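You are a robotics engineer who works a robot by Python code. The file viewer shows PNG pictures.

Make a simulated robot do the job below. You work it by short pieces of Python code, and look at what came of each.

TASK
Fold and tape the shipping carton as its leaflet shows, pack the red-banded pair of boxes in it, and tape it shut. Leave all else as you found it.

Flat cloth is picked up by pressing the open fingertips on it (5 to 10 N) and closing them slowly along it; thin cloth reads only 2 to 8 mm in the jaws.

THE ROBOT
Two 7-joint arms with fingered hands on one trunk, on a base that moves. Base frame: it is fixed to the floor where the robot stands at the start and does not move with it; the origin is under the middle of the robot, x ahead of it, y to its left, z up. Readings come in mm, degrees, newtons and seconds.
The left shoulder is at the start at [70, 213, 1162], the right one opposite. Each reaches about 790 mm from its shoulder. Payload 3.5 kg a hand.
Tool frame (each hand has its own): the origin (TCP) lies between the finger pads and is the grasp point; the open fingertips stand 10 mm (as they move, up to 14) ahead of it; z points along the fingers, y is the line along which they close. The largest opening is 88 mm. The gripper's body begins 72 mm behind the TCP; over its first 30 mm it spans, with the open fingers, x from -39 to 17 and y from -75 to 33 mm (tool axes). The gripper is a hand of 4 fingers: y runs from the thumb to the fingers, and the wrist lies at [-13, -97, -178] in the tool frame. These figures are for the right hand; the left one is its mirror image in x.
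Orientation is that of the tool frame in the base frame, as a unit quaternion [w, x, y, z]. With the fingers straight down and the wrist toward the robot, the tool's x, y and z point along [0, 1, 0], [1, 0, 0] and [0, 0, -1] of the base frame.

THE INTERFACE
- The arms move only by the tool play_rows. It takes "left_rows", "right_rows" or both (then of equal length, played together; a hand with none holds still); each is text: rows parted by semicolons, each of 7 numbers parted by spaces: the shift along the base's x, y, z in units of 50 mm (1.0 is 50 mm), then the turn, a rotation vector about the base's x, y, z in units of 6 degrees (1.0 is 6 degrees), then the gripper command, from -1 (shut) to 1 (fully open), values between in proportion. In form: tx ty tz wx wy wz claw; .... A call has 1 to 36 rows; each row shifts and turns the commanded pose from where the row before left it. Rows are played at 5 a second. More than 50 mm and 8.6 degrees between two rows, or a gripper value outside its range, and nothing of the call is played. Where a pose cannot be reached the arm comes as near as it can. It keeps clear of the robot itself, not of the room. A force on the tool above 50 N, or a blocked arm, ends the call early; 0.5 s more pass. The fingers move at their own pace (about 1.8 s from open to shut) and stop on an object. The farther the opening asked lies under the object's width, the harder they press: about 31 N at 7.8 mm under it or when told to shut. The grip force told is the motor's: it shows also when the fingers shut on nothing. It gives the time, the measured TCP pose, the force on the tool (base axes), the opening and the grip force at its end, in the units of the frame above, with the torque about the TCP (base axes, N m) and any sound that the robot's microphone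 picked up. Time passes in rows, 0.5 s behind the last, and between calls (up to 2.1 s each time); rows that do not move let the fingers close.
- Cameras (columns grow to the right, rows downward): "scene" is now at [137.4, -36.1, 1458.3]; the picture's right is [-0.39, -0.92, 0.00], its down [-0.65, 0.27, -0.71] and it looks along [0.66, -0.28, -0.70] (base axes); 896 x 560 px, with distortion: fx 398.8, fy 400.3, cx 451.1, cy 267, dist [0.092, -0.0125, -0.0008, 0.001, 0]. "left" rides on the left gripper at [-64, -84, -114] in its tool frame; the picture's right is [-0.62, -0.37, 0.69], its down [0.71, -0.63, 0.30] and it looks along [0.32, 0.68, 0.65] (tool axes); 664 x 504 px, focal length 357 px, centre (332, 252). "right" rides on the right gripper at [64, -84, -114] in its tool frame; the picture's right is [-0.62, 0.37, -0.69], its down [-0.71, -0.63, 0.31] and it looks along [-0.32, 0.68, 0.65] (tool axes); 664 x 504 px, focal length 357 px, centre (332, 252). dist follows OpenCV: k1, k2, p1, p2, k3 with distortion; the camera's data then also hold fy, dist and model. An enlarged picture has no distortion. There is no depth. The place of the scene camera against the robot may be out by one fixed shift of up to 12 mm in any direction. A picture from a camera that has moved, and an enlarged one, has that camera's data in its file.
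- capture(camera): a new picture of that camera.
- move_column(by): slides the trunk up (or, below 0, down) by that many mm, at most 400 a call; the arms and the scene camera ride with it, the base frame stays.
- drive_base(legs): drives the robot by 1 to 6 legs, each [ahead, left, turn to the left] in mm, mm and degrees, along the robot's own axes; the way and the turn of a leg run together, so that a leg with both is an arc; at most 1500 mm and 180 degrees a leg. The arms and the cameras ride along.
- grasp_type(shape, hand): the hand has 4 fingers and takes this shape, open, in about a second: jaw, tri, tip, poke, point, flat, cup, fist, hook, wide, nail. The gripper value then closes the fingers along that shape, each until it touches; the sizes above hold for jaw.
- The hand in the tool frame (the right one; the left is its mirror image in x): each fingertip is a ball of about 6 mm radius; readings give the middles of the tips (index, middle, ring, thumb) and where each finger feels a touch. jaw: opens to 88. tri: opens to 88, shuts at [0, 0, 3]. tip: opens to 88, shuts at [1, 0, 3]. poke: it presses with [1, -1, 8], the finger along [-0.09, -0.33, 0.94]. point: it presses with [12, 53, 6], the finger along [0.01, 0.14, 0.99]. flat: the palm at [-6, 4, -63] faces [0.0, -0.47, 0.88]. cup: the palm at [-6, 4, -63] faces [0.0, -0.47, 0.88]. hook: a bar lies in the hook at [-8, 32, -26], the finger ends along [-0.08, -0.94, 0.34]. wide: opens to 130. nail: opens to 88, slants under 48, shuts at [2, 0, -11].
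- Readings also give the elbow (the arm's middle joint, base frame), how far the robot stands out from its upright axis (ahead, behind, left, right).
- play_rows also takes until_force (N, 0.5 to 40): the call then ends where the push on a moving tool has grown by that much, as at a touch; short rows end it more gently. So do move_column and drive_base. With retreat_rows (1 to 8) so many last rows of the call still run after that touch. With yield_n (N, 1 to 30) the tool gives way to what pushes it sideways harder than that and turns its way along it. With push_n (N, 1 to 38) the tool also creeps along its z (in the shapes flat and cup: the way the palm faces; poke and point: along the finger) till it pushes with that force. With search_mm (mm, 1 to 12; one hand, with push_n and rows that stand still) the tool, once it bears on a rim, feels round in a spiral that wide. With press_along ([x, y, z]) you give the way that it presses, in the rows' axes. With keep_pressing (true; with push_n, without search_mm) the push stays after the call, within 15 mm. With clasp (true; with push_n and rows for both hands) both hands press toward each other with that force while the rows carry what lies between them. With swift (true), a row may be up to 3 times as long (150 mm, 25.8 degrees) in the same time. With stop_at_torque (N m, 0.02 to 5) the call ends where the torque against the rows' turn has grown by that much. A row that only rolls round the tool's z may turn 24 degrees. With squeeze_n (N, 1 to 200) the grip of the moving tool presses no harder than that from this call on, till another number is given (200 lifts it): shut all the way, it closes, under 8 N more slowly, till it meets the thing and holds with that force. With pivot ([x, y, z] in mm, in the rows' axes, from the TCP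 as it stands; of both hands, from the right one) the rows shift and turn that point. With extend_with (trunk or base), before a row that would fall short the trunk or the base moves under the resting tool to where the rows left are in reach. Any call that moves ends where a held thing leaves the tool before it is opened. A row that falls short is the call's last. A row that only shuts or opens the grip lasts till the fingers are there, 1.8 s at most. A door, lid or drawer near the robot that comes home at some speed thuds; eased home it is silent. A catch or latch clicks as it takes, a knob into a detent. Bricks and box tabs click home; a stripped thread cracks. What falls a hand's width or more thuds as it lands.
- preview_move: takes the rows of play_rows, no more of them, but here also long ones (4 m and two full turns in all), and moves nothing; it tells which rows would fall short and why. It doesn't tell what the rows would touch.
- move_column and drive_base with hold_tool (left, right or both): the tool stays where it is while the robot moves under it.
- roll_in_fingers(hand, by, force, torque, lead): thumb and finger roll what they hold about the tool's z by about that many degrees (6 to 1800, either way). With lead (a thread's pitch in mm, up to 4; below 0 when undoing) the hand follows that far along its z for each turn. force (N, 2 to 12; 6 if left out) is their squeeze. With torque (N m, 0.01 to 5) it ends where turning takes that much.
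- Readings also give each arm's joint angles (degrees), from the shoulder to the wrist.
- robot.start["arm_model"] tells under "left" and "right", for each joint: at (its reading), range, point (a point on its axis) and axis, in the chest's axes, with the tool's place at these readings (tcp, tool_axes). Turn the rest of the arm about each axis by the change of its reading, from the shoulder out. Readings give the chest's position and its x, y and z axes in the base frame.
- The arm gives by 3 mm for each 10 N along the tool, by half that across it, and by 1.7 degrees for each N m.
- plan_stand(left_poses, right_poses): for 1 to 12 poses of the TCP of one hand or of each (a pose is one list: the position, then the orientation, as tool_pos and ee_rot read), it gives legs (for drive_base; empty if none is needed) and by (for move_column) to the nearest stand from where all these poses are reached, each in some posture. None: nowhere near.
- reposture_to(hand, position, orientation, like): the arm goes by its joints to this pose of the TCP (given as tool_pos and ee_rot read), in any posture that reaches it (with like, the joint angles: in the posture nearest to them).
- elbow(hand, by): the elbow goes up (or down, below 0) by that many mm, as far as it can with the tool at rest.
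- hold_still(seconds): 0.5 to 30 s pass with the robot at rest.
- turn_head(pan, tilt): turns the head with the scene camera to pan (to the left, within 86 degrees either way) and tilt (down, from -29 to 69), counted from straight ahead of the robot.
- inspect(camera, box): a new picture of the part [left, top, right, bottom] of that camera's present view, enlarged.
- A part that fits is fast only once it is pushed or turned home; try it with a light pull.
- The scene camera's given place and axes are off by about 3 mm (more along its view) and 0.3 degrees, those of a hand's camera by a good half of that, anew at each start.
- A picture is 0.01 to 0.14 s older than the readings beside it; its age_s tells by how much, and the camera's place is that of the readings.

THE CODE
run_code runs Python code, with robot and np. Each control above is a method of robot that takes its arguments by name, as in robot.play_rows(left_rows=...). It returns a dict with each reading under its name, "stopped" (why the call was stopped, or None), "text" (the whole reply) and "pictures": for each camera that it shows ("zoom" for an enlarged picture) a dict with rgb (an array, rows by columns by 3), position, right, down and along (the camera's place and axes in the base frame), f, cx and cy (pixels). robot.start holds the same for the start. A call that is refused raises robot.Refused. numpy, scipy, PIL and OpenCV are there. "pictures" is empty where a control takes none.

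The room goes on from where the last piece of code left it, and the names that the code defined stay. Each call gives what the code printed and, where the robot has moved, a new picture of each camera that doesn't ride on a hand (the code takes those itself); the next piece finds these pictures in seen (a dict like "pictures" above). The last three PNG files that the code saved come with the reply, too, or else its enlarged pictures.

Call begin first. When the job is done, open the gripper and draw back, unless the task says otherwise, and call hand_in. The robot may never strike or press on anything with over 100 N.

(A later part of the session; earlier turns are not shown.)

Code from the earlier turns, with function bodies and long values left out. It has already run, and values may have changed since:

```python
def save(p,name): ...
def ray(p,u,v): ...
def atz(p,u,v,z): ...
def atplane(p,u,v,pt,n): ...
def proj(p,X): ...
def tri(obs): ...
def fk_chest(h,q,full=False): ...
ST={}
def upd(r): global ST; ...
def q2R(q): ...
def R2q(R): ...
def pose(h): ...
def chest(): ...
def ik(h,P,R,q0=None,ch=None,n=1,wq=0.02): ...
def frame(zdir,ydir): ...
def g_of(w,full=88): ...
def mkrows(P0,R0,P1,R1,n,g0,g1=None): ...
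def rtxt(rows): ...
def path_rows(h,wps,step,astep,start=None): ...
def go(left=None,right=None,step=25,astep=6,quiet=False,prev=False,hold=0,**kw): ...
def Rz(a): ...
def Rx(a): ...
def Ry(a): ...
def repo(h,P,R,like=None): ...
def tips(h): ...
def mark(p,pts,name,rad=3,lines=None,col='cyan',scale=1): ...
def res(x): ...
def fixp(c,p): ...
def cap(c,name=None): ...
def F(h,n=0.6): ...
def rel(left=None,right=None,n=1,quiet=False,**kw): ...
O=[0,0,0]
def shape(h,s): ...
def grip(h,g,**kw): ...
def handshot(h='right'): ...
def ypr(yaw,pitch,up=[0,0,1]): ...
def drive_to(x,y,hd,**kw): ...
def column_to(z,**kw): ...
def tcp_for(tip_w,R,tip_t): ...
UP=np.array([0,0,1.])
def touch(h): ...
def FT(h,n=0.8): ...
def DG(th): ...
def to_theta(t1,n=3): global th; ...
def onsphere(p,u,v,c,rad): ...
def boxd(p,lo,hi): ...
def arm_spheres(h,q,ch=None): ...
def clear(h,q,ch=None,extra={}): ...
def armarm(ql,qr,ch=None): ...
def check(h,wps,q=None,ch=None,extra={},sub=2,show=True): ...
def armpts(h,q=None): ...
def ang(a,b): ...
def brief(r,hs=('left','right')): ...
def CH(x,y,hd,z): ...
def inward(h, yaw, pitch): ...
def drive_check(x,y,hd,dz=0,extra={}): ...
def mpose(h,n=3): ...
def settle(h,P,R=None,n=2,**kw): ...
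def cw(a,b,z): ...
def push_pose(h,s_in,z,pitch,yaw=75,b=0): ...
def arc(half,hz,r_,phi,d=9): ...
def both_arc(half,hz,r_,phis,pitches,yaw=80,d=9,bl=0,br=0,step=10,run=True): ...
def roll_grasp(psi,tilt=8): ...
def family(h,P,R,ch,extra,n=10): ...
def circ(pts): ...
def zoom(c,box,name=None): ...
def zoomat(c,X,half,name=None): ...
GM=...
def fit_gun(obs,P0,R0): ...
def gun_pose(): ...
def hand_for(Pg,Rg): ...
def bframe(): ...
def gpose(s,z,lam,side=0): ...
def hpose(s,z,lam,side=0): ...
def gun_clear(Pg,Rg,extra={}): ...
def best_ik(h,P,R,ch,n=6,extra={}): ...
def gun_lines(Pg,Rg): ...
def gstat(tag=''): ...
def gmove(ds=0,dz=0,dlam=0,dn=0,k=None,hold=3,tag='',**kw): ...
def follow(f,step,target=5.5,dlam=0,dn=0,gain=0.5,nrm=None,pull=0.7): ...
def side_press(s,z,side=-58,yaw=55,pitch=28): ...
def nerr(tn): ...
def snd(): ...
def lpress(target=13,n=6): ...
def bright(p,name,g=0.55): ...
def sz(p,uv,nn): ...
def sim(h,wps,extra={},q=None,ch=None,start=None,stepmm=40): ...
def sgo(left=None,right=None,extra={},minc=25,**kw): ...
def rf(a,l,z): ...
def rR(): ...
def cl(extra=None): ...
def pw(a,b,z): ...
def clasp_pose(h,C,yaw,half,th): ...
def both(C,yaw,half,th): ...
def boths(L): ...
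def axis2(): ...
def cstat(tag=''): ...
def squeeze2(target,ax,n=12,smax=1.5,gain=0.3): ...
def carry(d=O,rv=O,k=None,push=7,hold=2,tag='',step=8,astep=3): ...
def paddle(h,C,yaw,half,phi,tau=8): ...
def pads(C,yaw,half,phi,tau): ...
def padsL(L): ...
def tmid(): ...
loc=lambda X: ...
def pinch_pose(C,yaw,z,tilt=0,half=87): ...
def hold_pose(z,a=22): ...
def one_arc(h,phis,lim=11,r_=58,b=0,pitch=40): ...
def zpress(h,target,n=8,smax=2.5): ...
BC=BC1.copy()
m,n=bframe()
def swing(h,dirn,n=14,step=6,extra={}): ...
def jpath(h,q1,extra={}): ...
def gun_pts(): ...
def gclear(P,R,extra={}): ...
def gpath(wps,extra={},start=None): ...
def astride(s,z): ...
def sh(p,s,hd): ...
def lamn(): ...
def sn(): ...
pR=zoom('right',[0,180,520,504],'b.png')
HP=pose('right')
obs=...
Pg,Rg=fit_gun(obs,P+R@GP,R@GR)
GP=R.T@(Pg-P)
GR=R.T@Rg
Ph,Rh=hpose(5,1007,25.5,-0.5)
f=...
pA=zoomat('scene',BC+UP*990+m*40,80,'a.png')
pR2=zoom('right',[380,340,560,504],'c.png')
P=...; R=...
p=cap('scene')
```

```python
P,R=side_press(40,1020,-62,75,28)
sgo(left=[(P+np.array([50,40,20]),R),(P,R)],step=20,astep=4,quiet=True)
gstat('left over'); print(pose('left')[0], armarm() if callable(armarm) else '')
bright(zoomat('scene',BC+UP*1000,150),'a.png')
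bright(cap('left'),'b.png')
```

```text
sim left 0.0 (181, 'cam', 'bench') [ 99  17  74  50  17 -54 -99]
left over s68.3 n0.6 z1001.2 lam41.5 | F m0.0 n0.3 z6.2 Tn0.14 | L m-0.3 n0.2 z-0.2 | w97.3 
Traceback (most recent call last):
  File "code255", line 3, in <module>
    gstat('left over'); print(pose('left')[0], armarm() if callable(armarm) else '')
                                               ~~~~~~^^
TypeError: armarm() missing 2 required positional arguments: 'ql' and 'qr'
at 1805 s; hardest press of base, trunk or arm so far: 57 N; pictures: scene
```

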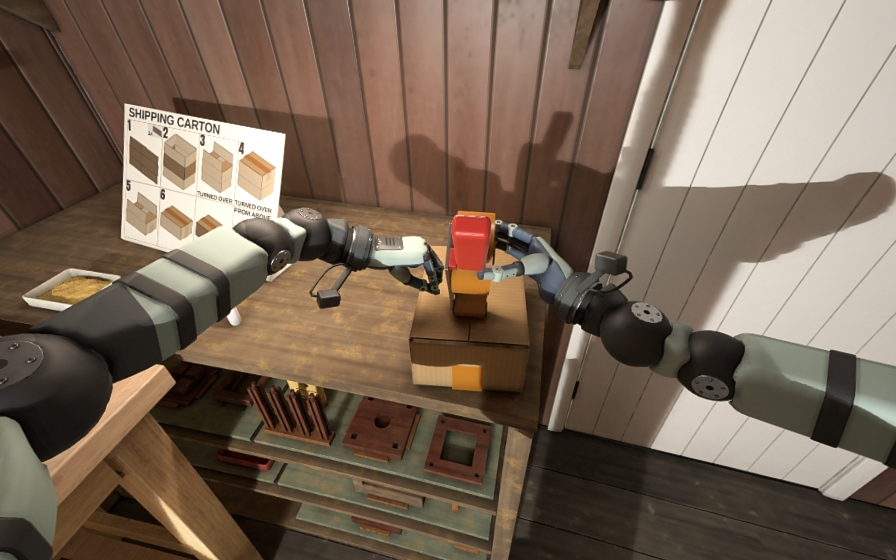

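```python
P,R=side_press(40,1003,-60,75,28)
go(left=(P,R),step=3,quiet=True,until_force=4)
print(ST['stopped'],pose('left')[0]); 
rel(left=[(O,O,None,3)],quiet=True); gstat('l')
bright(zoomat('scene',BC+UP*1000,150),'a.png')
bright(cap('left'),'b.png')
```

```text
None [ 786.3 -171.1 1006.5]
l s68.2 n0.6 z1001.2 lam41.5 | F m0.4 n-0.1 z6.3 Tn0.09 | L m0.2 n-0.1 z-0.3 | w97.3
at 1808 s; hardest press of base, trunk or arm so far: 57 N; pictures: scene, a.png, b.png
```

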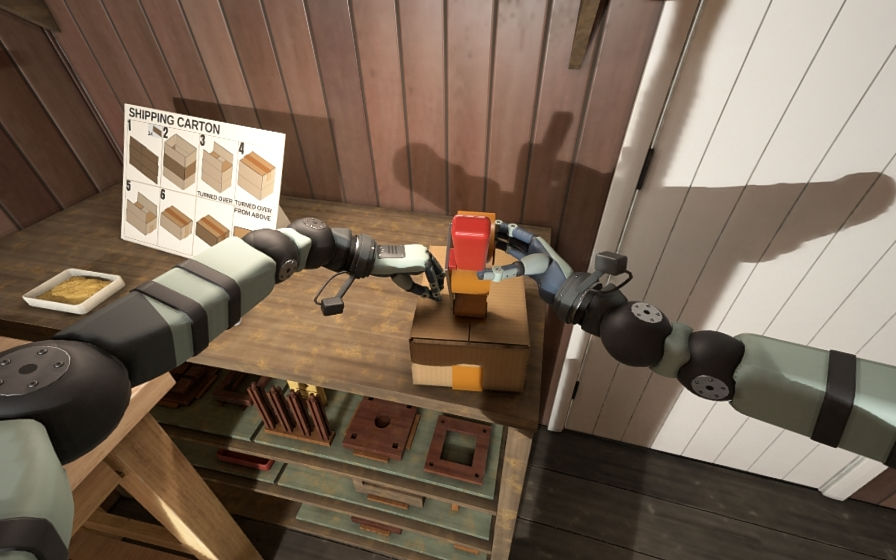

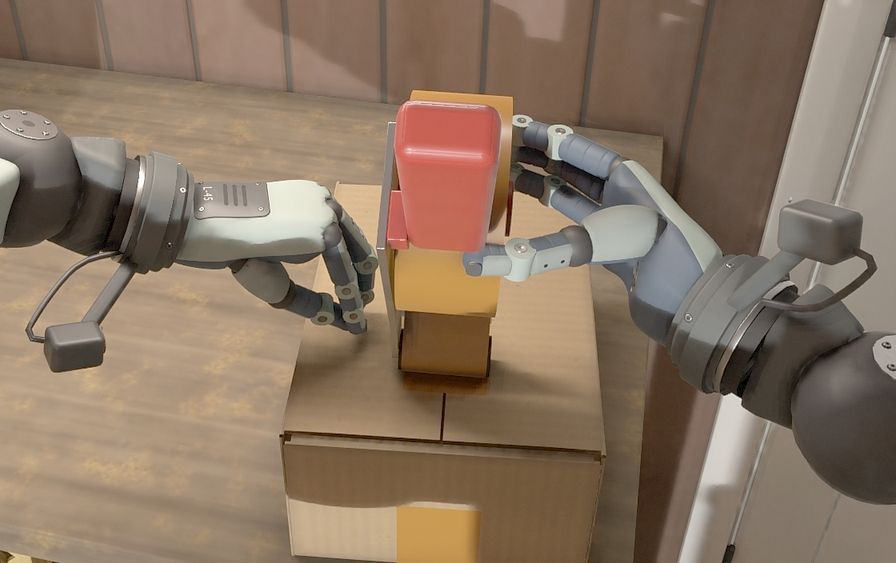

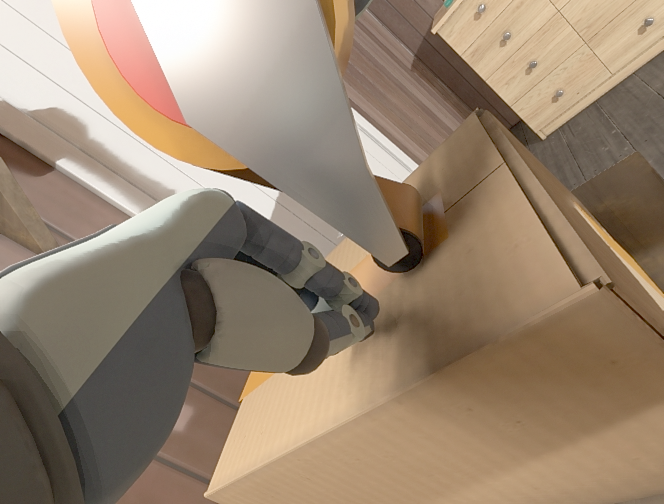

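```python
rel(left=[([0,0,-12],O,None,8)],quiet=True,until_force=3); print(ST['stopped'],pose('left')[0])
rel(left=[(O,O,None,3)],quiet=True)
zpress('left',13)
f=gstat('pressed')
for i in range(6):
    f,a=follow(f,6,target=5.5,nrm=[0,1],dlam=1.6,dn=nerr(-0.5))
    if sn()>106 or abs(f[0])>8: break
bright(zoomat('scene',BC+UP*1000,150),'a.png')
bright(cap('left'),'b.png')
```

```text
STOPPED: stopped in row 7 (left hand): the force on the tool changed by as much as was asked; the commanded pose now lies on the row's line, as far along as the tool got
L P[ 786.4 -172.3  999.1] z[-0.44 -0.18 -0.88] y[-0.82 -0.32  0.48] F[-0.2  0.   0.7] T[0.02, 0.02, 0.0] w0.0 gf12.5 el[ 988  172 1165] q[ 97  18  71  51  12 -53 -97]
  | right_touch: [[5.0, 49.9, -7.2], [-9.0, 51.6, 1.5], [-22.8, 49.2, -5.7], [1.3, -52.1, -13.8]]
  | stopped in row 7 (left hand): the force on the tool changed by as much as was asked; the commanded pose now lies on the row's line, as far along as the tool got
stopped in row 7 (left hand): the force on the tool changed by as much as was asked; the commanded pose now lies on the row's line, as far along as the tool got [ 786.4 -172.3  999.1]
left [ 787.2 -172.8  998.7] [ 2.2  2.8 13. ]
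pressed s67.6 n-0.3 z1001.3 lam41.5 | F m0.2 n-0.3 z2.6 Tn0.11 | L m2.5 n-2.5 z13.0 | w97.3 
 s73.7 n0.2 z1000.4 lam43.4 | F m-0.5 n0.4 z5.3 Tn0.28 | L m2.3 n-2.5 z13.3 | w97.3 
 s80.1 n-0.2 z1001.1 lam45.1 | F m-0.2 n-0.1 z4.4 Tn0.21 | L m2.4 n-2.4 z13.0 | w97.3 
 s85.6 n-0.7 z1001.1 lam46.7 | F m-0.5 n-0.3 z4.9 Tn0.27 | L m2.2 n-2.0 z12.5 | w97.3 
 s90.9 n-1.0 z1000.1 lam48.3 | F m-0.0 n0.3 z5.3 Tn0.25 | L m1.9 n-2.2 z13.0 | w97.3 ['heard: rip']
 s97.1 n1.4 z1001.1 lam49.7 | F m0.1 n-0.4 z3.3 Tn0.21 | L m2.2 n-2.2 z12.9 | w97.3 
 s104.1 n-0.3 z1000.6 lam51.5 | F m-0.4 n-0.1 z6.5 Tn0.41 | L m2.1 n-2.4 z13.0 | w97.3
at 1823 s; hardest press of base, trunk or arm so far: 57 N; pictures: scene, a.png, b.png
```

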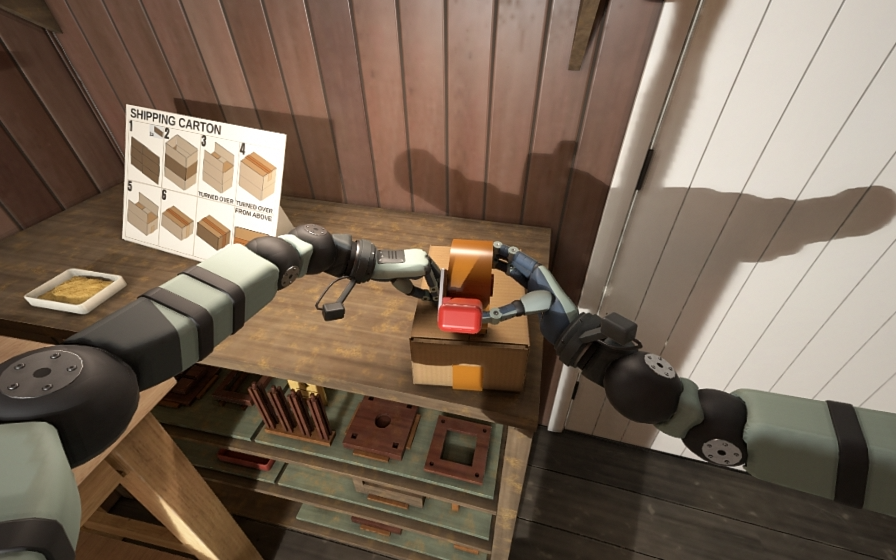

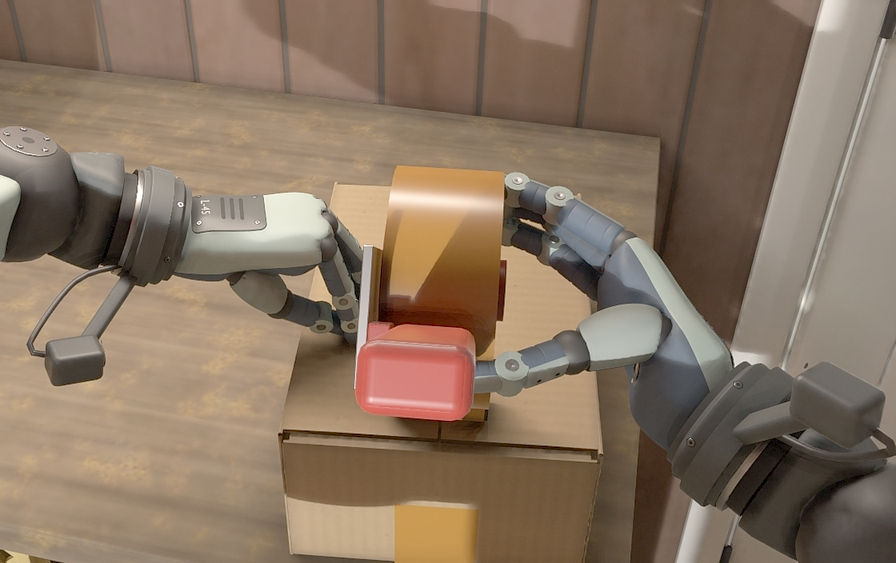

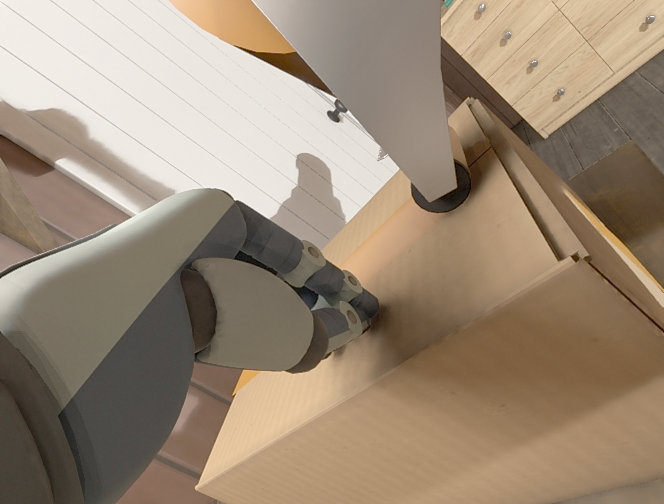

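```python
for i in range(4):
    if sn()>118: break
    f,a=follow(f,4.5,target=5.5,nrm=[0,1],dlam=1.6,dn=nerr(-0.5))
zpress('left',16); f=gstat('L16')
for i in range(14):
    f,a=follow(f,2.5,target=5.0,dlam=float(np.clip(70-lamn(),0,1.3)),dn=nerr(-0.5)); print('   ang',round(a))
    if a<-78 or np.linalg.norm(f)>11 or np.linalg.norm(f)<1.2: break
bright(zoomat('left',BC+m*125-n*25+UP*975,100),'a.png')
```

```text
s108.7 n-1.8 z1001.0 lam53.5 | F m-0.2 n-0.2 z6.2 Tn0.35 | L m1.4 n-2.2 z12.2 | w97.3 ['heard: rip']
 s112.7 n-0.3 z1000.4 lam54.6 | F m-0.9 n0.1 z4.7 Tn0.31 | L m1.8 n-2.9 z12.7 | w97.3 
 s115.6 n-0.3 z1000.8 lam56.6 | F m-0.1 n-0.2 z5.4 Tn0.37 | L m1.6 n-2.5 z12.6 | w97.3 
 s122.7 n-2.1 z1001.0 lam57.7 | F m-0.2 n-0.1 z3.6 Tn0.33 | L m1.9 n-2.3 z12.9 | w97.3 
left [ 788.4 -171.6  997.5] [ 2.2  0.5 16. ]
L16 s122.6 n-1.9 z1001.1 lam57.7 | F m-0.4 n0.1 z3.5 Tn0.27 | L m0.3 n-2.3 z16.0 | w97.3 
 s122.9 n-1.0 z1000.2 lam59.7 | F m-0.5 n-0.1 z6.6 Tn0.45 | L m0.0 n-1.9 z15.8 | w97.3 
   ang -6
 s127.9 n0.4 z998.5 lam59.9 | F m1.6 n-0.2 z2.9 Tn-0.08 | L m-0.5 n-1.9 z15.7 | w97.0 
   ang -2
 s130.3 n1.8 z996.7 lam61.1 | F m1.9 n0.1 z1.3 Tn-0.14 | L m0.0 n-2.0 z15.7 | w97.0 
   ang -41
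 s130.1 n-0.9 z996.2 lam62.7 | F m4.6 n0.3 z5.0 Tn-0.14 | L m-1.1 n-1.6 z14.7 | w97.0 
   ang -74
 s131.9 n0.0 z995.1 lam64.3 | F m3.1 n0.5 z4.1 Tn-0.10 | L m-0.7 n-2.0 z16.1 | w97.1 
   ang -48
 s134.1 n-0.4 z995.0 lam65.3 | F m3.3 n0.3 z5.4 Tn0.02 | L m-1.2 n-1.5 z15.2 | w97.1 
   ang -44
 s134.1 n-0.7 z992.6 lam67.0 | F m3.0 n-0.1 z6.0 Tn0.14 | L m-1.1 n-1.9 z15.4 | w97.1 
   ang -38
 s137.5 n0.3 z989.1 lam67.9 | F m2.8 n0.0 z3.2 Tn-0.10 | L m-0.6 n-1.6 z15.8 | w97.0 
   ang -33
 s139.7 n0.4 z987.4 lam69.2 | F m1.5 n-0.3 z0.6 Tn-0.09 | L m0.4 n-1.9 z15.9 | w96.7 
   ang -50
 s140.1 n-1.2 z984.9 lam69.3 | F m3.5 n0.2 z0.4 Tn-0.24 | L m-0.4 n-2.0 z15.1 | w96.7 
   ang -91
at 1840 s; hardest press of base, trunk or arm so far: 57 N; pictures: scene, a.png
```

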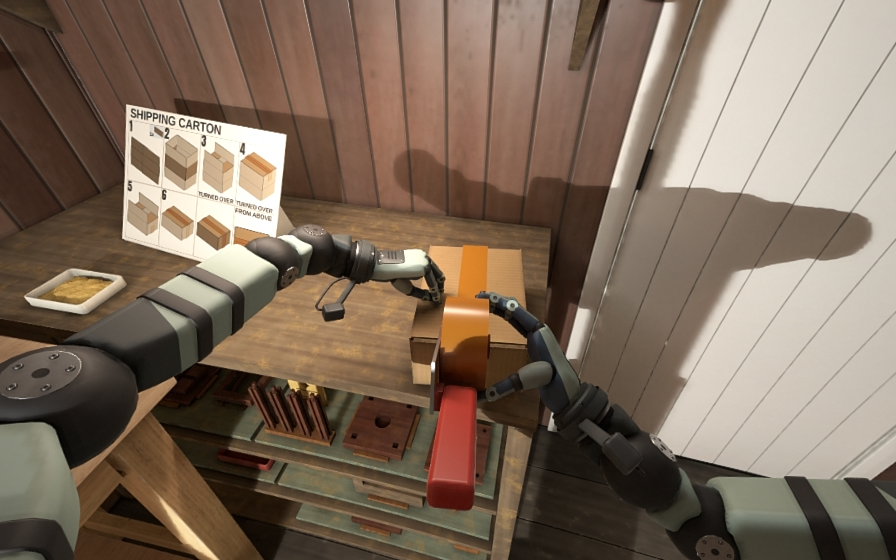

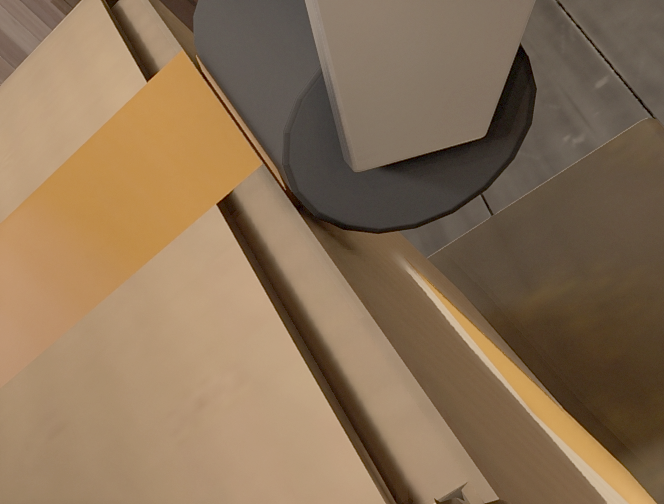

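```python
for i in range(9):
    f,a=follow(f,3.5,target=5.5,nrm=[1,0],dlam=float(np.clip(70-lamn(),-1,1)),dn=nerr(-0.5))
    if np.linalg.norm(f)>11 or gun_pose()[0][2]<955: break
print(ST['right_joints'] if 'right_joints' in ST else [k for k in ST if 'joint' in k])
bright(zoomat('left',BC+m*125-n*25+UP*960,100),'a.png')
```

```text
s139.4 n-1.9 z980.4 lam70.1 | F m3.8 n0.2 z0.6 Tn-0.36 | L m-0.6 n-1.6 z15.4 | w96.7 ['heard: rip']
 s138.3 n-1.7 z976.0 lam69.9 | F m5.2 n0.1 z0.6 Tn-0.48 | L m-0.9 n-1.5 z15.2 | w96.7 
 s138.3 n-1.4 z972.5 lam69.9 | F m5.7 n0.2 z0.6 Tn-0.51 | L m-1.2 n-1.6 z15.5 | w96.7 
 s139.8 n-1.1 z969.9 lam69.9 | F m5.1 n0.0 z1.1 Tn-0.45 | L m-0.9 n-1.2 z15.6 | w96.6 
 s138.8 n-0.5 z965.0 lam69.8 | F m6.0 n0.1 z0.8 Tn-0.53 | L m-0.7 n-1.6 z15.6 | w96.5 ['heard: rip']
 s139.0 n0.0 z963.3 lam69.8 | F m6.2 n-0.2 z0.5 Tn-0.55 | L m-1.1 n-1.6 z15.3 | w96.9 
 s139.9 n-0.2 z957.9 lam70.3 | F m5.6 n0.0 z0.2 Tn-0.52 | L m-0.5 n-1.4 z15.2 | w97.4 
 s138.3 n-0.1 z953.5 lam69.7 | F m5.9 n-0.2 z0.5 Tn-0.58 | L m-1.2 n-1.5 z15.2 | w97.4 
['left_joint angles', 'right_joint angles', "right joints allow a turn about the tool's z of"]
at 1849 s; hardest press of base, trunk or arm so far: 57 N; pictures: scene, a.png
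```

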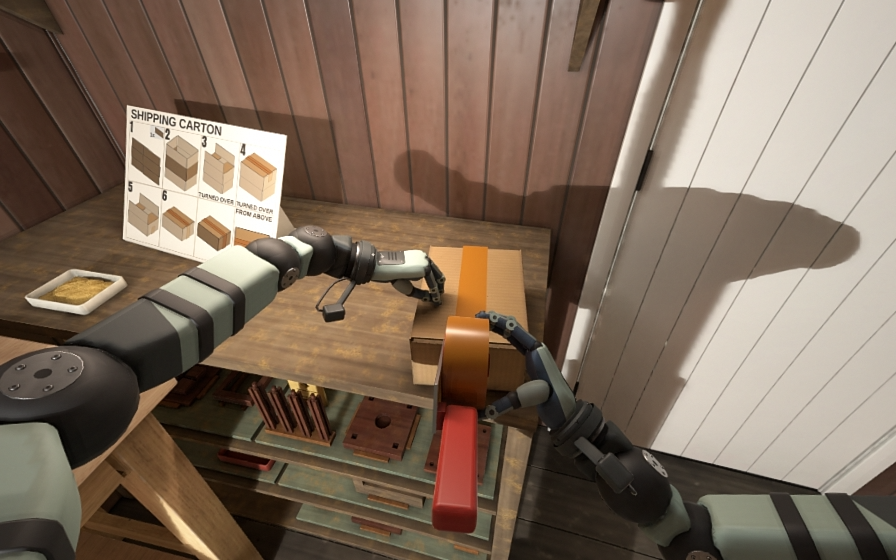

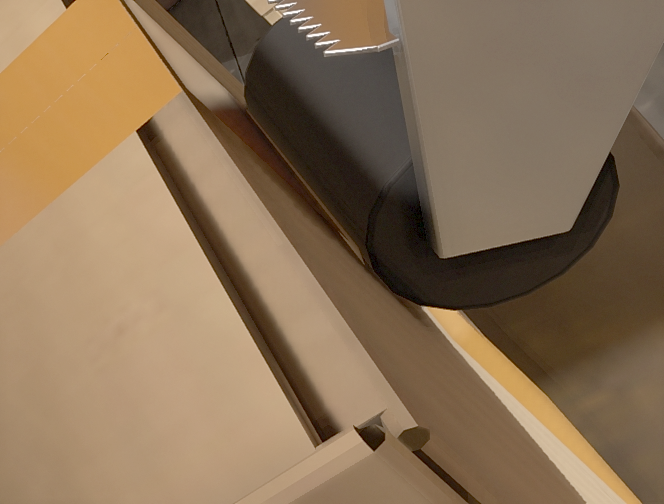

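```python
print(ST['right_joint angles'])
for s_,z_,l_ in [(139,940,70),(139,925,70),(139,920,70),(150,934,70),(150,934,50),(145,934,37),(175,940,37)]:
    P,R=hpose(s_,z_,l_); e,c,qs=sim('right',[(P,R)],{}); print((s_,z_,l_),gclear(P,R),e,c,qs[-1])
for i in range(10):
    if gun_pose()[0][2]<927: break
    f,a=follow(f,3.5,target=5.5,nrm=[1,0],dlam=float(np.clip(70-lamn(),-1,1)),dn=nerr(-0.5))
    if np.linalg.norm(f)>11: break
bright(zoomat('left',BC+m*125-n*25+UP*960,100),'a.png')
```

```text
[72.0, 56.3, 62.7, 126.8, -59.2, 4.1, -54.2]
(139, 940, 70) (48, 'bench') 0.0 (106, 'wr2', 'bench') [ 70  55  62 124 -61   2 -54]
(139, 925, 70) (33, 'bench') 0.0 (95, 'wr2', 'bench') [ 68  54  62 122 -62   0 -54]
(139, 920, 70) (28, 'bench') 0.0 (91, 'wr2', 'bench') [ 67  54  62 121 -63  -1 -54]
(150, 934, 70) (42, 'bench') 0.0 (109, 'wr2', 'bench') [ 68  55  61 125 -62   1 -56]
(150, 934, 50) (42, 'bench') 0.0 (121, 'wr2', 'bench') [ 79  60  64 128 -45  17 -31]
(145, 934, 37) (43, 'bench') 0.0 (120, 'wr2', 'bench') [ 87  61  66 125 -29  22  -8]
(175, 940, 37) (50, 'bench') 0.0 (127, 'wr2', 'bench') [ 87  63  65 132 -31  25 -12]
 s138.3 n-0.8 z951.2 lam70.3 | F m6.6 n0.0 z0.5 Tn-0.57 | L m-1.3 n-1.4 z15.0 | w97.1 
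 s138.2 n-1.3 z947.0 lam70.2 | F m5.0 n0.2 z0.5 Tn-0.39 | L m-1.0 n-1.5 z15.2 | w97.1 ['heard: rip']
 s139.1 n-1.0 z943.8 lam69.6 | F m5.3 n0.1 z0.8 Tn-0.45 | L m-1.0 n-1.4 z15.4 | w97.1 
 s139.0 n-1.3 z940.2 lam70.6 | F m4.6 n-0.1 z0.3 Tn-0.41 | L m-0.8 n-1.7 z15.4 | w97.1 
 s138.1 n-0.1 z935.8 lam69.8 | F m4.6 n-0.2 z0.4 Tn-0.43 | L m-0.9 n-1.6 z15.2 | w97.1 
 s138.5 n0.1 z932.5 lam69.8 | F m4.9 n0.1 z0.7 Tn-0.45 | L m-0.9 n-1.5 z15.5 | w97.1 ['heard: snap, rip']
 s138.8 n-1.1 z928.5 lam69.7 | F m6.0 n0.1 z0.5 Tn-0.56 | L m-1.3 n-1.4 z15.4 | w97.1 
 s138.8 n-0.2 z925.6 lam70.4 | F m5.3 n0.5 z0.4 Tn-0.46 | L m-1.4 n-1.2 z15.4 | w97.1
at 1858 s; hardest press of base, trunk or arm so far: 57 N; pictures: scene, a.png
```

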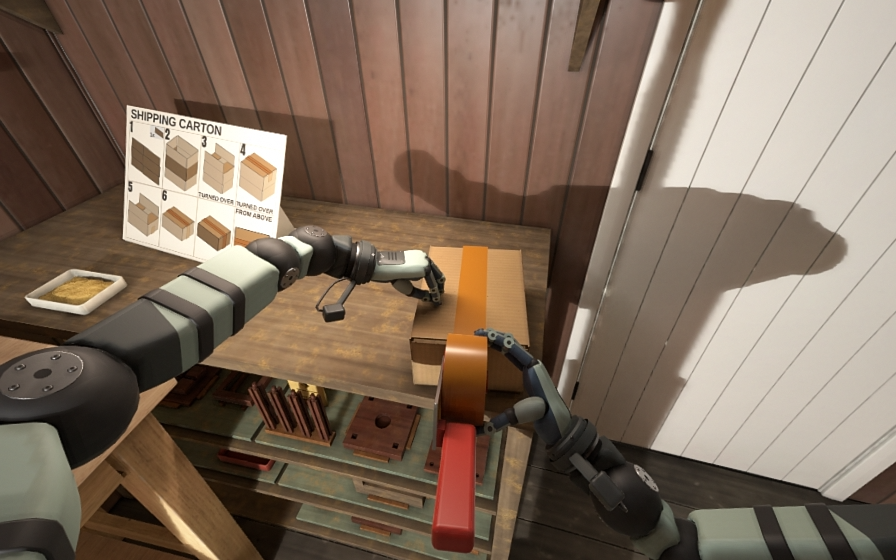

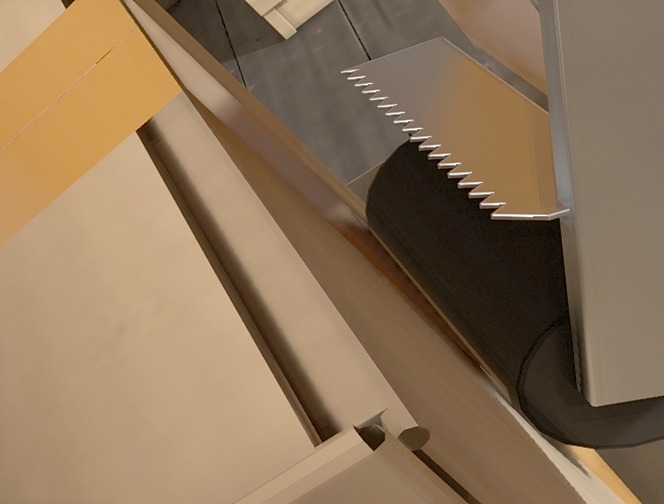

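```python
f=gmove(ds=5,tag='off'); f=gmove(ds=5,tag='off')
bright(zoomat('left',BC+m*135-n*25+UP*935,70),'a.png')
bright(cap('right'),'b.png')
```

```text
off s142.0 n0.4 z925.8 lam70.8 | F m2.7 n-0.1 z-0.1 Tn-0.21 | L m0.3 n-1.3 z15.3 | w97.4 
off s143.7 n-0.6 z926.4 lam71.4 | F m0.2 n-0.1 z0.3 Tn0.05 | L m0.6 n-1.7 z16.0 | w99.1
at 1861 s; hardest press of base, trunk or arm so far: 57 N; pictures: scene, a.png, b.png
```

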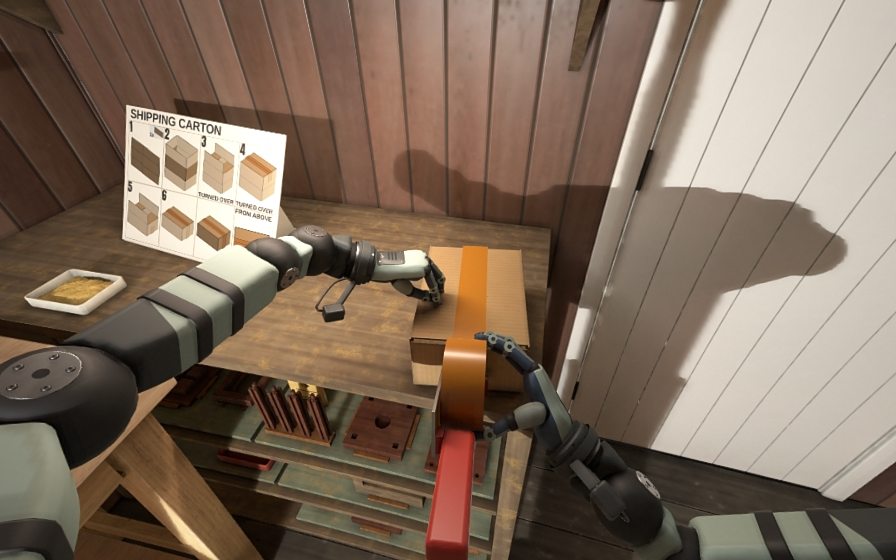

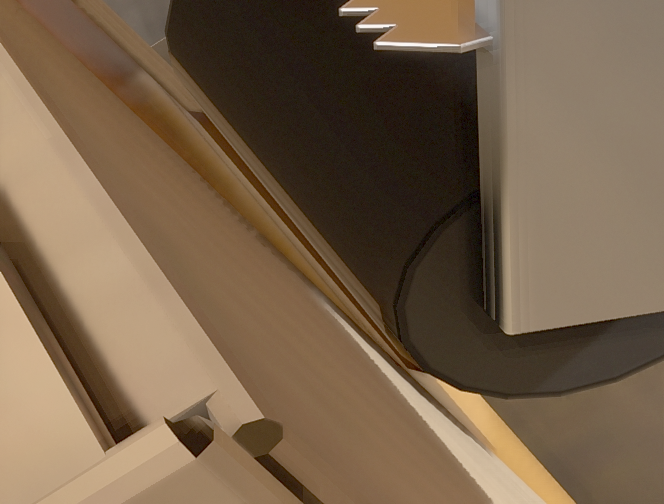

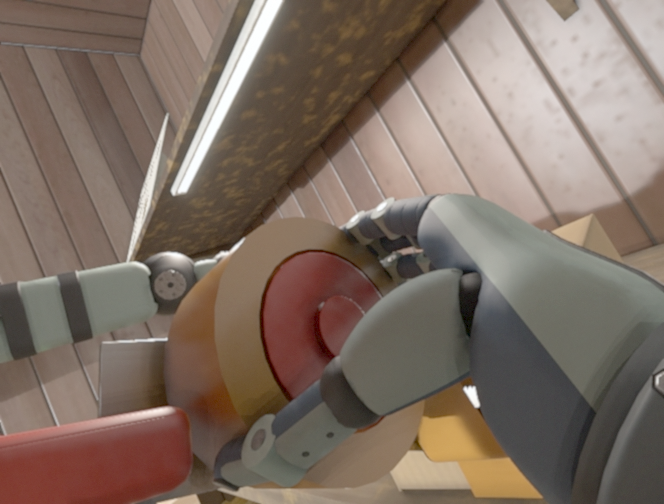

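```python
print(ST['right_touch'],ST['right_fingertips'],ST['right_width'])
bright(zoom('right',[380,330,620,504]),'a.png')
bright(zoomat('scene',gun_pose()[0]+m*70+UP*30,130),'b.png')
bright(cap('left'),'c.png')
print(GM)
```

```text
[[4.6, 49.1, -6.7], [-8.9, 51.0, 2.2], [-21.7, 48.6, -5.5], [0.8, -53.1, -14.5]] [[4.8, 51.7, -0.1], [-8.6, 54.2, 2.2], [-23.0, 52.3, -0.1], [0.9, -58.8, -2.7]] 99.1
{'roller': (0, 0, 24.4), 'btip': (26.7, 10, 25), 'broot': (17.7, 18.8, 25), 'hub': (67, 104.5, 29), 'pl1': (84.3, 177.5, -25), 'pl2': (28.3, 180, -25.5), 'roller2': (0, 0, -25.5)}
at 1861 s; hardest press of base, trunk or arm so far: 57 N; pictures: a.png, b.png, c.png
```

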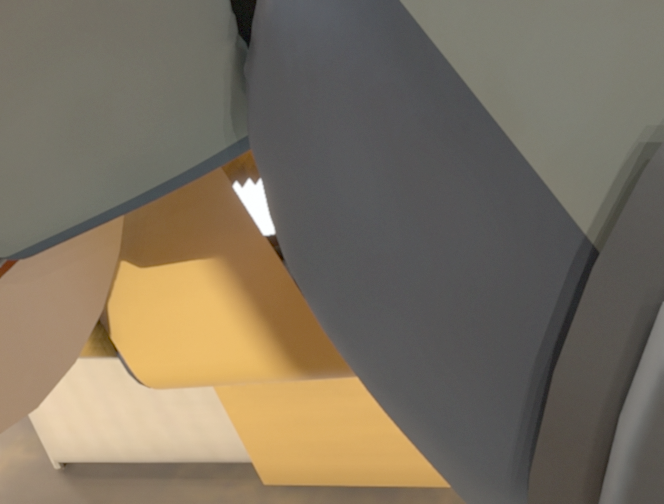

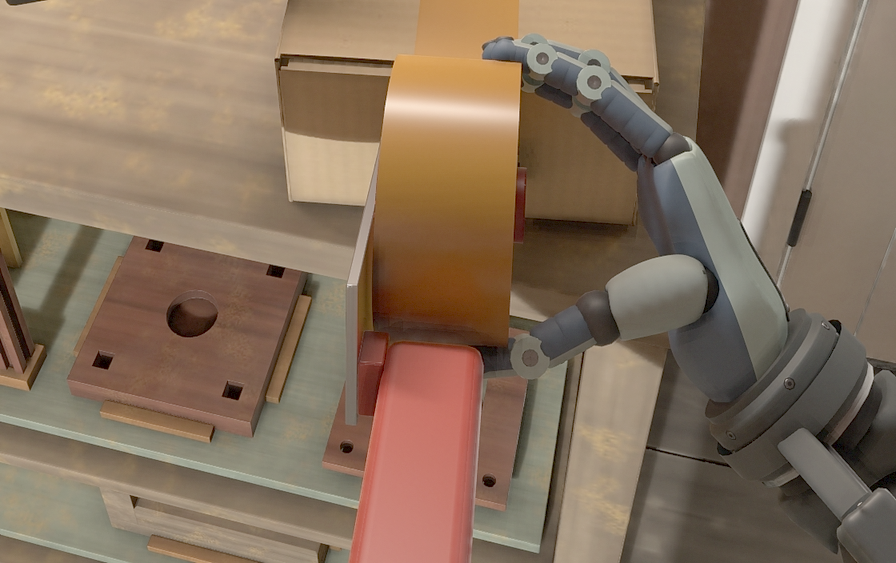

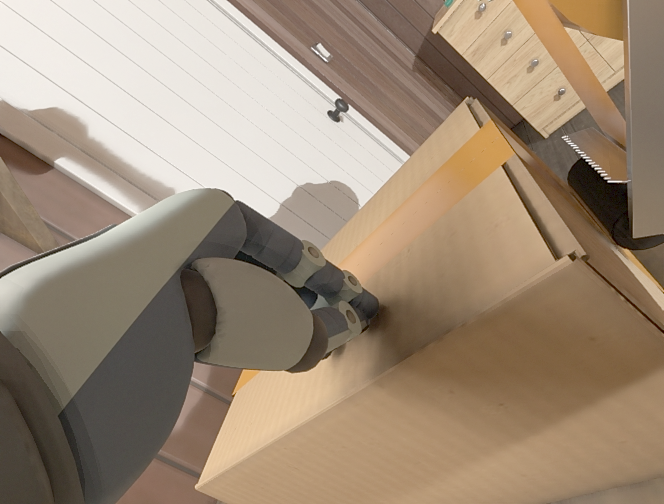

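```python
f=gmove(ds=3,dz=3,dlam=-4,tag='tilt')
for i in range(8):
    if lamn()<44: break
    f=gmove(ds=float(np.clip(147-sn(),-1,1.5)),dz=float(np.clip(932.5-gun_pose()[0][2],-1.5,1.5)),dlam=-4,dn=nerr(-0.5),tag='tilt')
    if np.linalg.norm(f)>6: break
bright(zoomat('left',BC+m*125-n*25+UP*960,100),'a.png')
bright(cap('left'),'c.png')
```

```text
tilt s145.8 n1.1 z928.5 lam67.3 | F m-0.0 n-0.2 z0.2 Tn0.06 | L m0.4 n-1.8 z15.7 | w97.1 
tilt s147.9 n-0.6 z931.2 lam63.5 | F m0.1 n0.0 z0.2 Tn0.04 | L m0.5 n-1.8 z15.7 | w97.2 
tilt s146.4 n2.8 z931.7 lam59.4 | F m-0.2 n-0.1 z-0.0 Tn0.05 | L m0.7 n-1.8 z15.8 | w97.2 
tilt s147.9 n-1.6 z933.6 lam55.3 | F m-0.3 n0.2 z-0.1 Tn0.11 | L m0.6 n-1.3 z15.6 | w97.2 
tilt s145.5 n-0.1 z932.7 lam51.3 | F m-0.1 n-0.2 z0.0 Tn0.03 | L m0.7 n-1.2 z15.8 | w97.1 
tilt s148.0 n-1.7 z932.7 lam47.1 | F m-0.2 n-0.2 z-0.1 Tn0.08 | L m0.4 n-1.7 z16.0 | w97.1 
tilt s146.5 n-0.3 z931.3 lam43.2 | F m0.1 n0.1 z0.1 Tn0.08 | L m0.9 n-1.8 z15.5 | w97.1
at 1868 s; hardest press of base, trunk or arm so far: 57 N; pictures: scene, a.png, c.png
```

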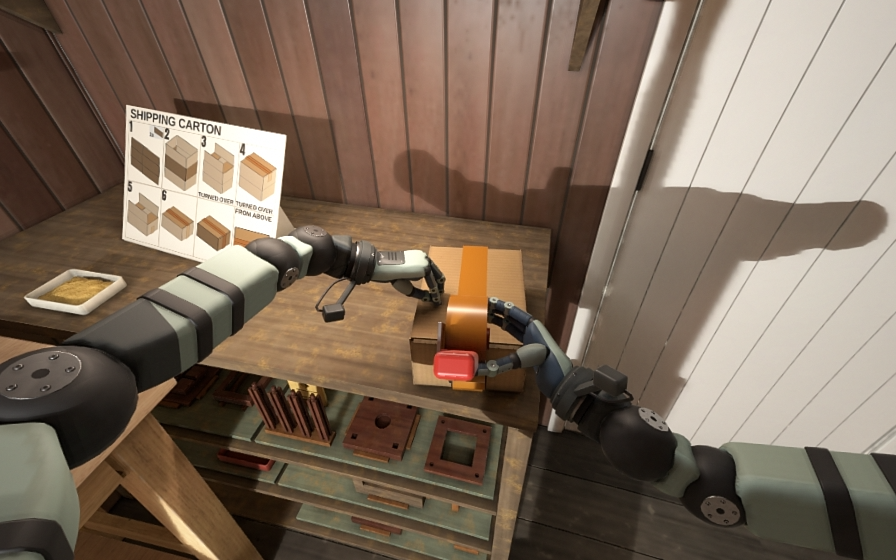

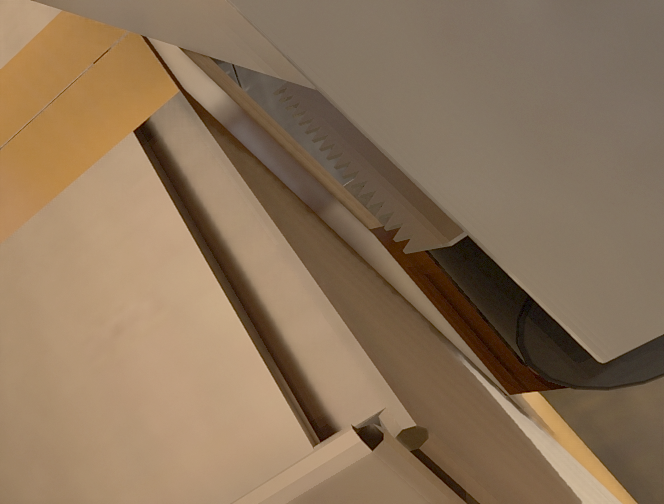

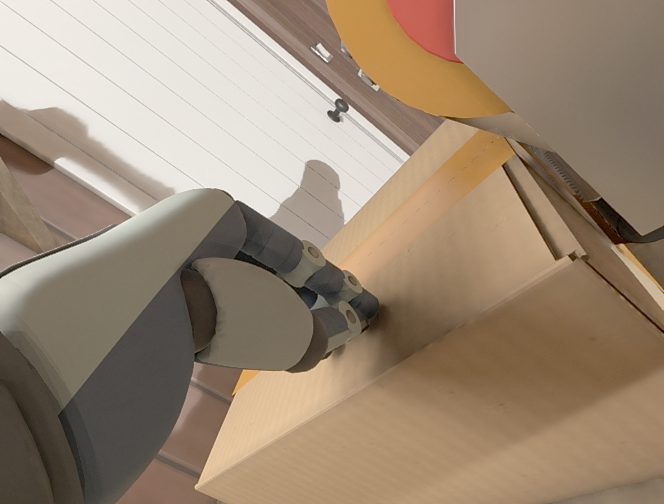

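```python
f=gmove(dlam=-3,dz=1,tag='tilt'); f=gmove(dlam=float(np.clip(37-lamn(),-4,0)),dz=float(np.clip(933-gun_pose()[0][2],-1.5,1.5)),tag='tilt')
cut=False
for i in range(14):
    f=gmove(ds=-1.5,dn=nerr(-0.5),tag='push')
    if any('snap' in s_ for s_ in snd()): cut=True; break
    if np.linalg.norm(f)>8.5: break
print(cut)
bright(zoomat('left',BC+m*125-n*25+UP*960,100),'a.png')
bright(cap('left'),'c.png')
```

```text
tilt s146.4 n0.1 z933.3 lam40.3 | F m-0.4 n0.1 z-0.1 Tn0.06 | L m0.2 n-1.2 z15.7 | w97.1 
tilt s147.4 n1.7 z932.1 lam37.0 | F m-0.1 n0.2 z0.2 Tn0.02 | L m0.6 n-1.4 z15.6 | w97.1 
push s147.1 n-2.2 z932.8 lam36.9 | F m1.1 n0.2 z0.7 Tn0.00 | L m0.5 n-1.4 z15.8 | w97.1 
push s145.2 n-2.1 z931.3 lam36.9 | F m1.8 n-0.0 z0.4 Tn-0.10 | L m-0.3 n-1.2 z15.7 | w97.0 
push s145.5 n-0.4 z932.3 lam36.8 | F m3.0 n-0.2 z0.8 Tn-0.14 | L m-0.3 n-1.2 z15.6 | w96.9 
push s144.5 n-0.9 z934.5 lam36.7 | F m4.9 n0.2 z1.8 Tn-0.30 | L m-1.4 n-1.6 z14.9 | w97.1 
push s144.2 n-0.6 z932.8 lam36.4 | F m6.0 n0.3 z1.1 Tn-0.41 | L m-1.4 n-1.4 z15.1 | w97.1 
push s144.2 n-1.1 z932.7 lam36.3 | F m6.9 n1.2 z3.2 Tn-0.42 | L m-1.5 n-2.1 z14.5 | w96.4 
push s144.3 n-0.8 z932.5 lam36.1 | F m8.0 n1.1 z3.6 Tn-0.51 | L m-2.2 n-1.3 z14.7 | w96.4 
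False
at 1877 s; hardest press of base, trunk or arm so far: 57 N; pictures: scene, a.png, c.png
```

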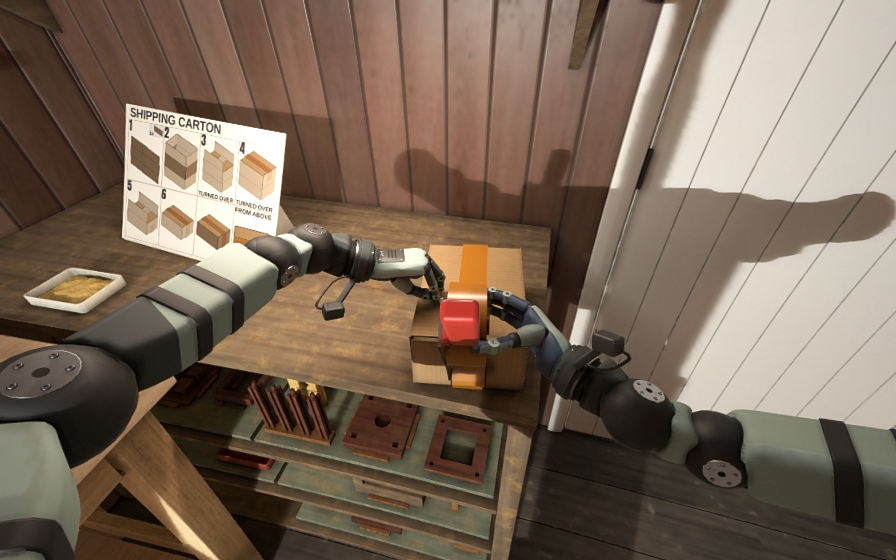

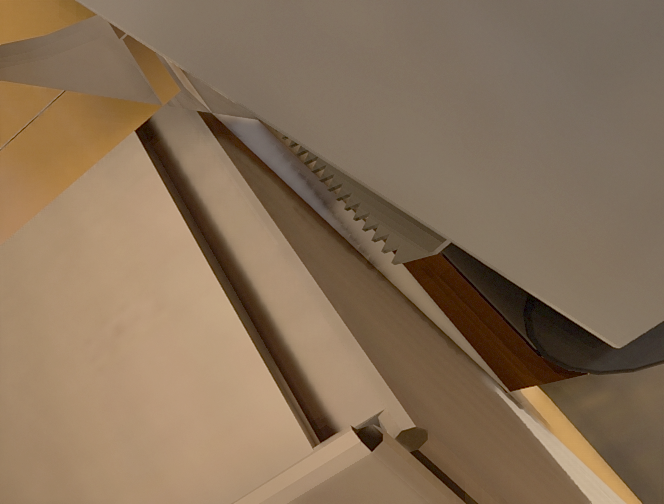

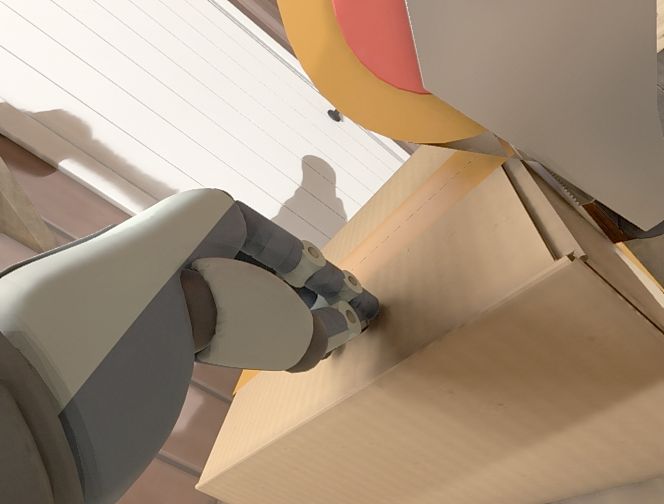

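```python
r=rel(right=[(O,O,None,6)],quiet=True); f=gstat('wait')
for i in range(3):
    f=gmove(ds=3,tag='back')
bright(zoomat('left',BC+m*125-n*25+UP*960,100),'a.png')
bright(zoomat('left',BC+m*135-n*25+UP*945,50),'b.png')
```

```text
wait s144.2 n-0.7 z932.6 lam36.1 | F m8.2 n0.9 z3.2 Tn-0.53 | L m-2.2 n-1.7 z14.7 | w96.8 
back s144.9 n-2.0 z934.1 lam36.4 | F m6.9 n0.8 z3.0 Tn-0.41 | L m-2.0 n-1.6 z15.3 | w97.3 
back s146.8 n-0.8 z934.2 lam36.5 | F m5.1 n-0.0 z2.0 Tn-0.25 | L m-1.3 n-1.6 z15.1 | w97.4 
back s146.6 n-1.0 z933.1 lam36.9 | F m1.4 n-0.7 z1.3 Tn0.01 | L m-0.1 n-1.4 z16.1 | w97.5
at 1882 s; hardest press of base, trunk or arm so far: 57 N; pictures: scene, a.png, b.png
```

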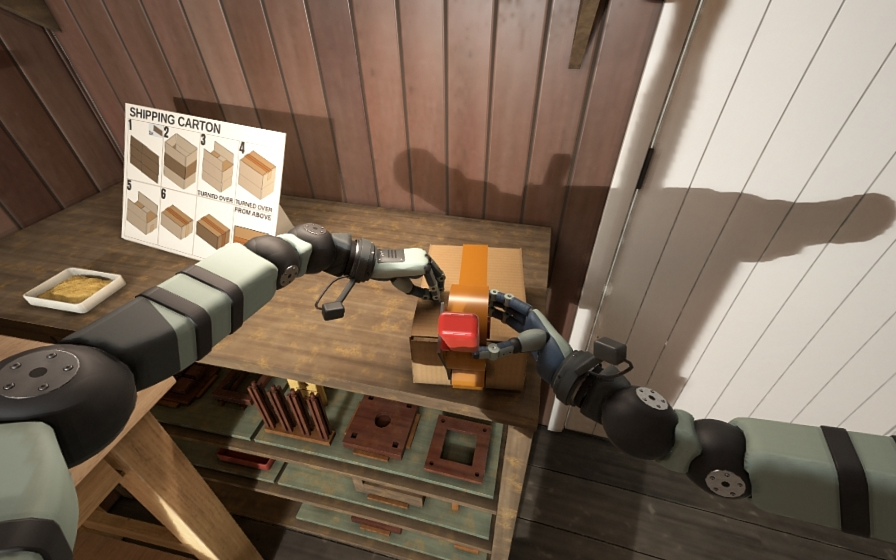

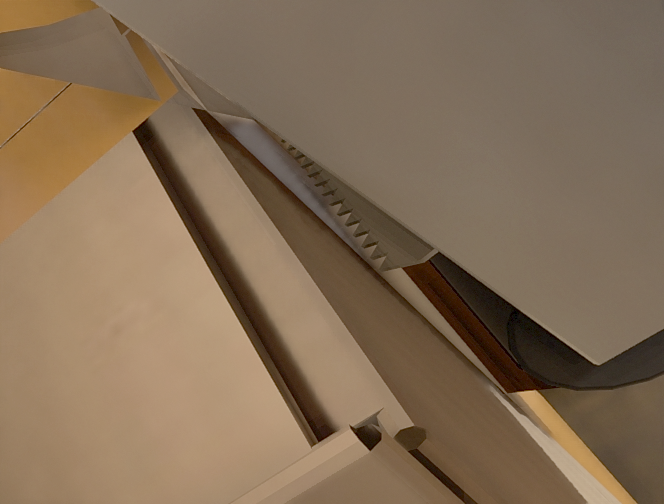

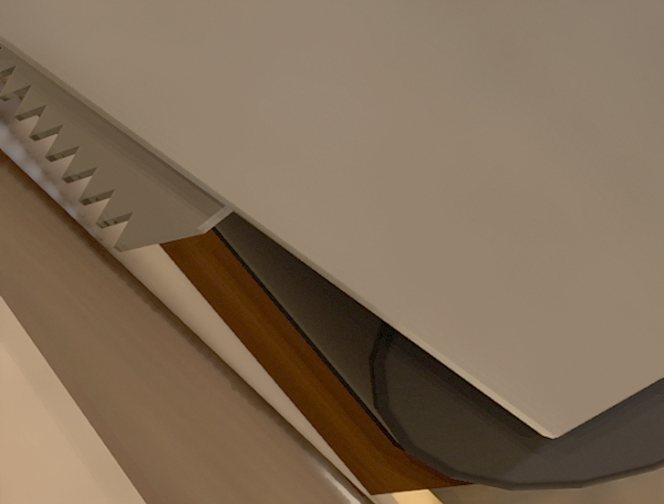

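```python
p=zoomat('left',BC+m*125-n*25+UP*960,100); bright(p,'a.png')
def sz(u,v,nn,p=p):
    o,d=ray(p,u,v); t=((BC+n*nn-o)@n)/(d@n); X=o+d*t; return round(float((X-BC)@m),1),round(float(X[2]),1)
for k,(u,v,nn) in {'blade tip':(385,270,-26),'blade root':(438,250,-26),'tape corner top':(177,92,-25),'tape lift-off':(510,392,-25),'roller left':(508,325,-25),'roller bot':(590,391,-25),'wiper root':(255,120,-25),'wiper tip':(0,70,-25),'plate corner':(600,364,-29)}.items(): print(k,sz(u,v,nn))
```

```text
blade tip (127.8, 954.5)
blade root (133.1, 952.6)
tape corner top (126.3, 990.2)
tape lift-off (127.4, 927.8)
roller left (132.5, 936.9)
roller bot (133.6, 921.4)
wiper root (129.7, 981.0)
wiper tip (115.4, 1007.2)
plate corner (136.4, 928.1)
at 1882 s; hardest press of base, trunk or arm so far: 57 N; pictures: a.png
```

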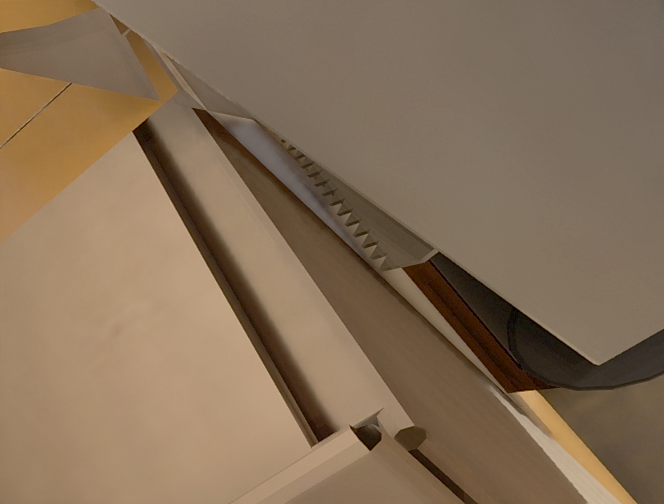

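```python
f=gmove(ds=1.5,dz=3,tag='up'); f=gmove(dz=3,tag='up')
cut=False
for i in range(14):
    f=gmove(ds=-1.5,dn=nerr(-0.5),tag='push')
    if any('snap' in s_ for s_ in snd()): cut=True; break
    if np.linalg.norm(f)>9: break
print(cut)
bright(zoomat('left',BC+m*125-n*25+UP*960,100),'a.png')
```

```text
up s147.9 n1.2 z935.6 lam37.0 | F m0.2 n-0.1 z0.0 Tn0.06 | L m0.5 n-1.9 z16.1 | w97.3 
up s148.0 n-0.8 z939.5 lam37.0 | F m0.2 n-0.1 z0.2 Tn0.07 | L m0.5 n-1.6 z15.9 | w96.8 
push s145.5 n0.4 z938.2 lam37.0 | F m0.2 n-0.2 z-0.0 Tn0.04 | L m0.5 n-1.6 z16.2 | w96.8 
push s145.0 n0.3 z938.1 lam37.0 | F m0.4 n-0.1 z0.4 Tn0.07 | L m0.1 n-1.7 z15.6 | w96.8 
push s143.4 n0.2 z938.6 lam36.8 | F m1.6 n0.1 z0.4 Tn-0.07 | L m0.0 n-1.4 z15.7 | w96.7 
push s142.8 n0.0 z937.9 lam36.7 | F m2.4 n0.2 z0.8 Tn-0.20 | L m-0.1 n-0.9 z15.4 | w96.9 ['heard: snap']
True
at 1887 s; hardest press of base, trunk or arm so far: 57 N; pictures: scene, a.png
```

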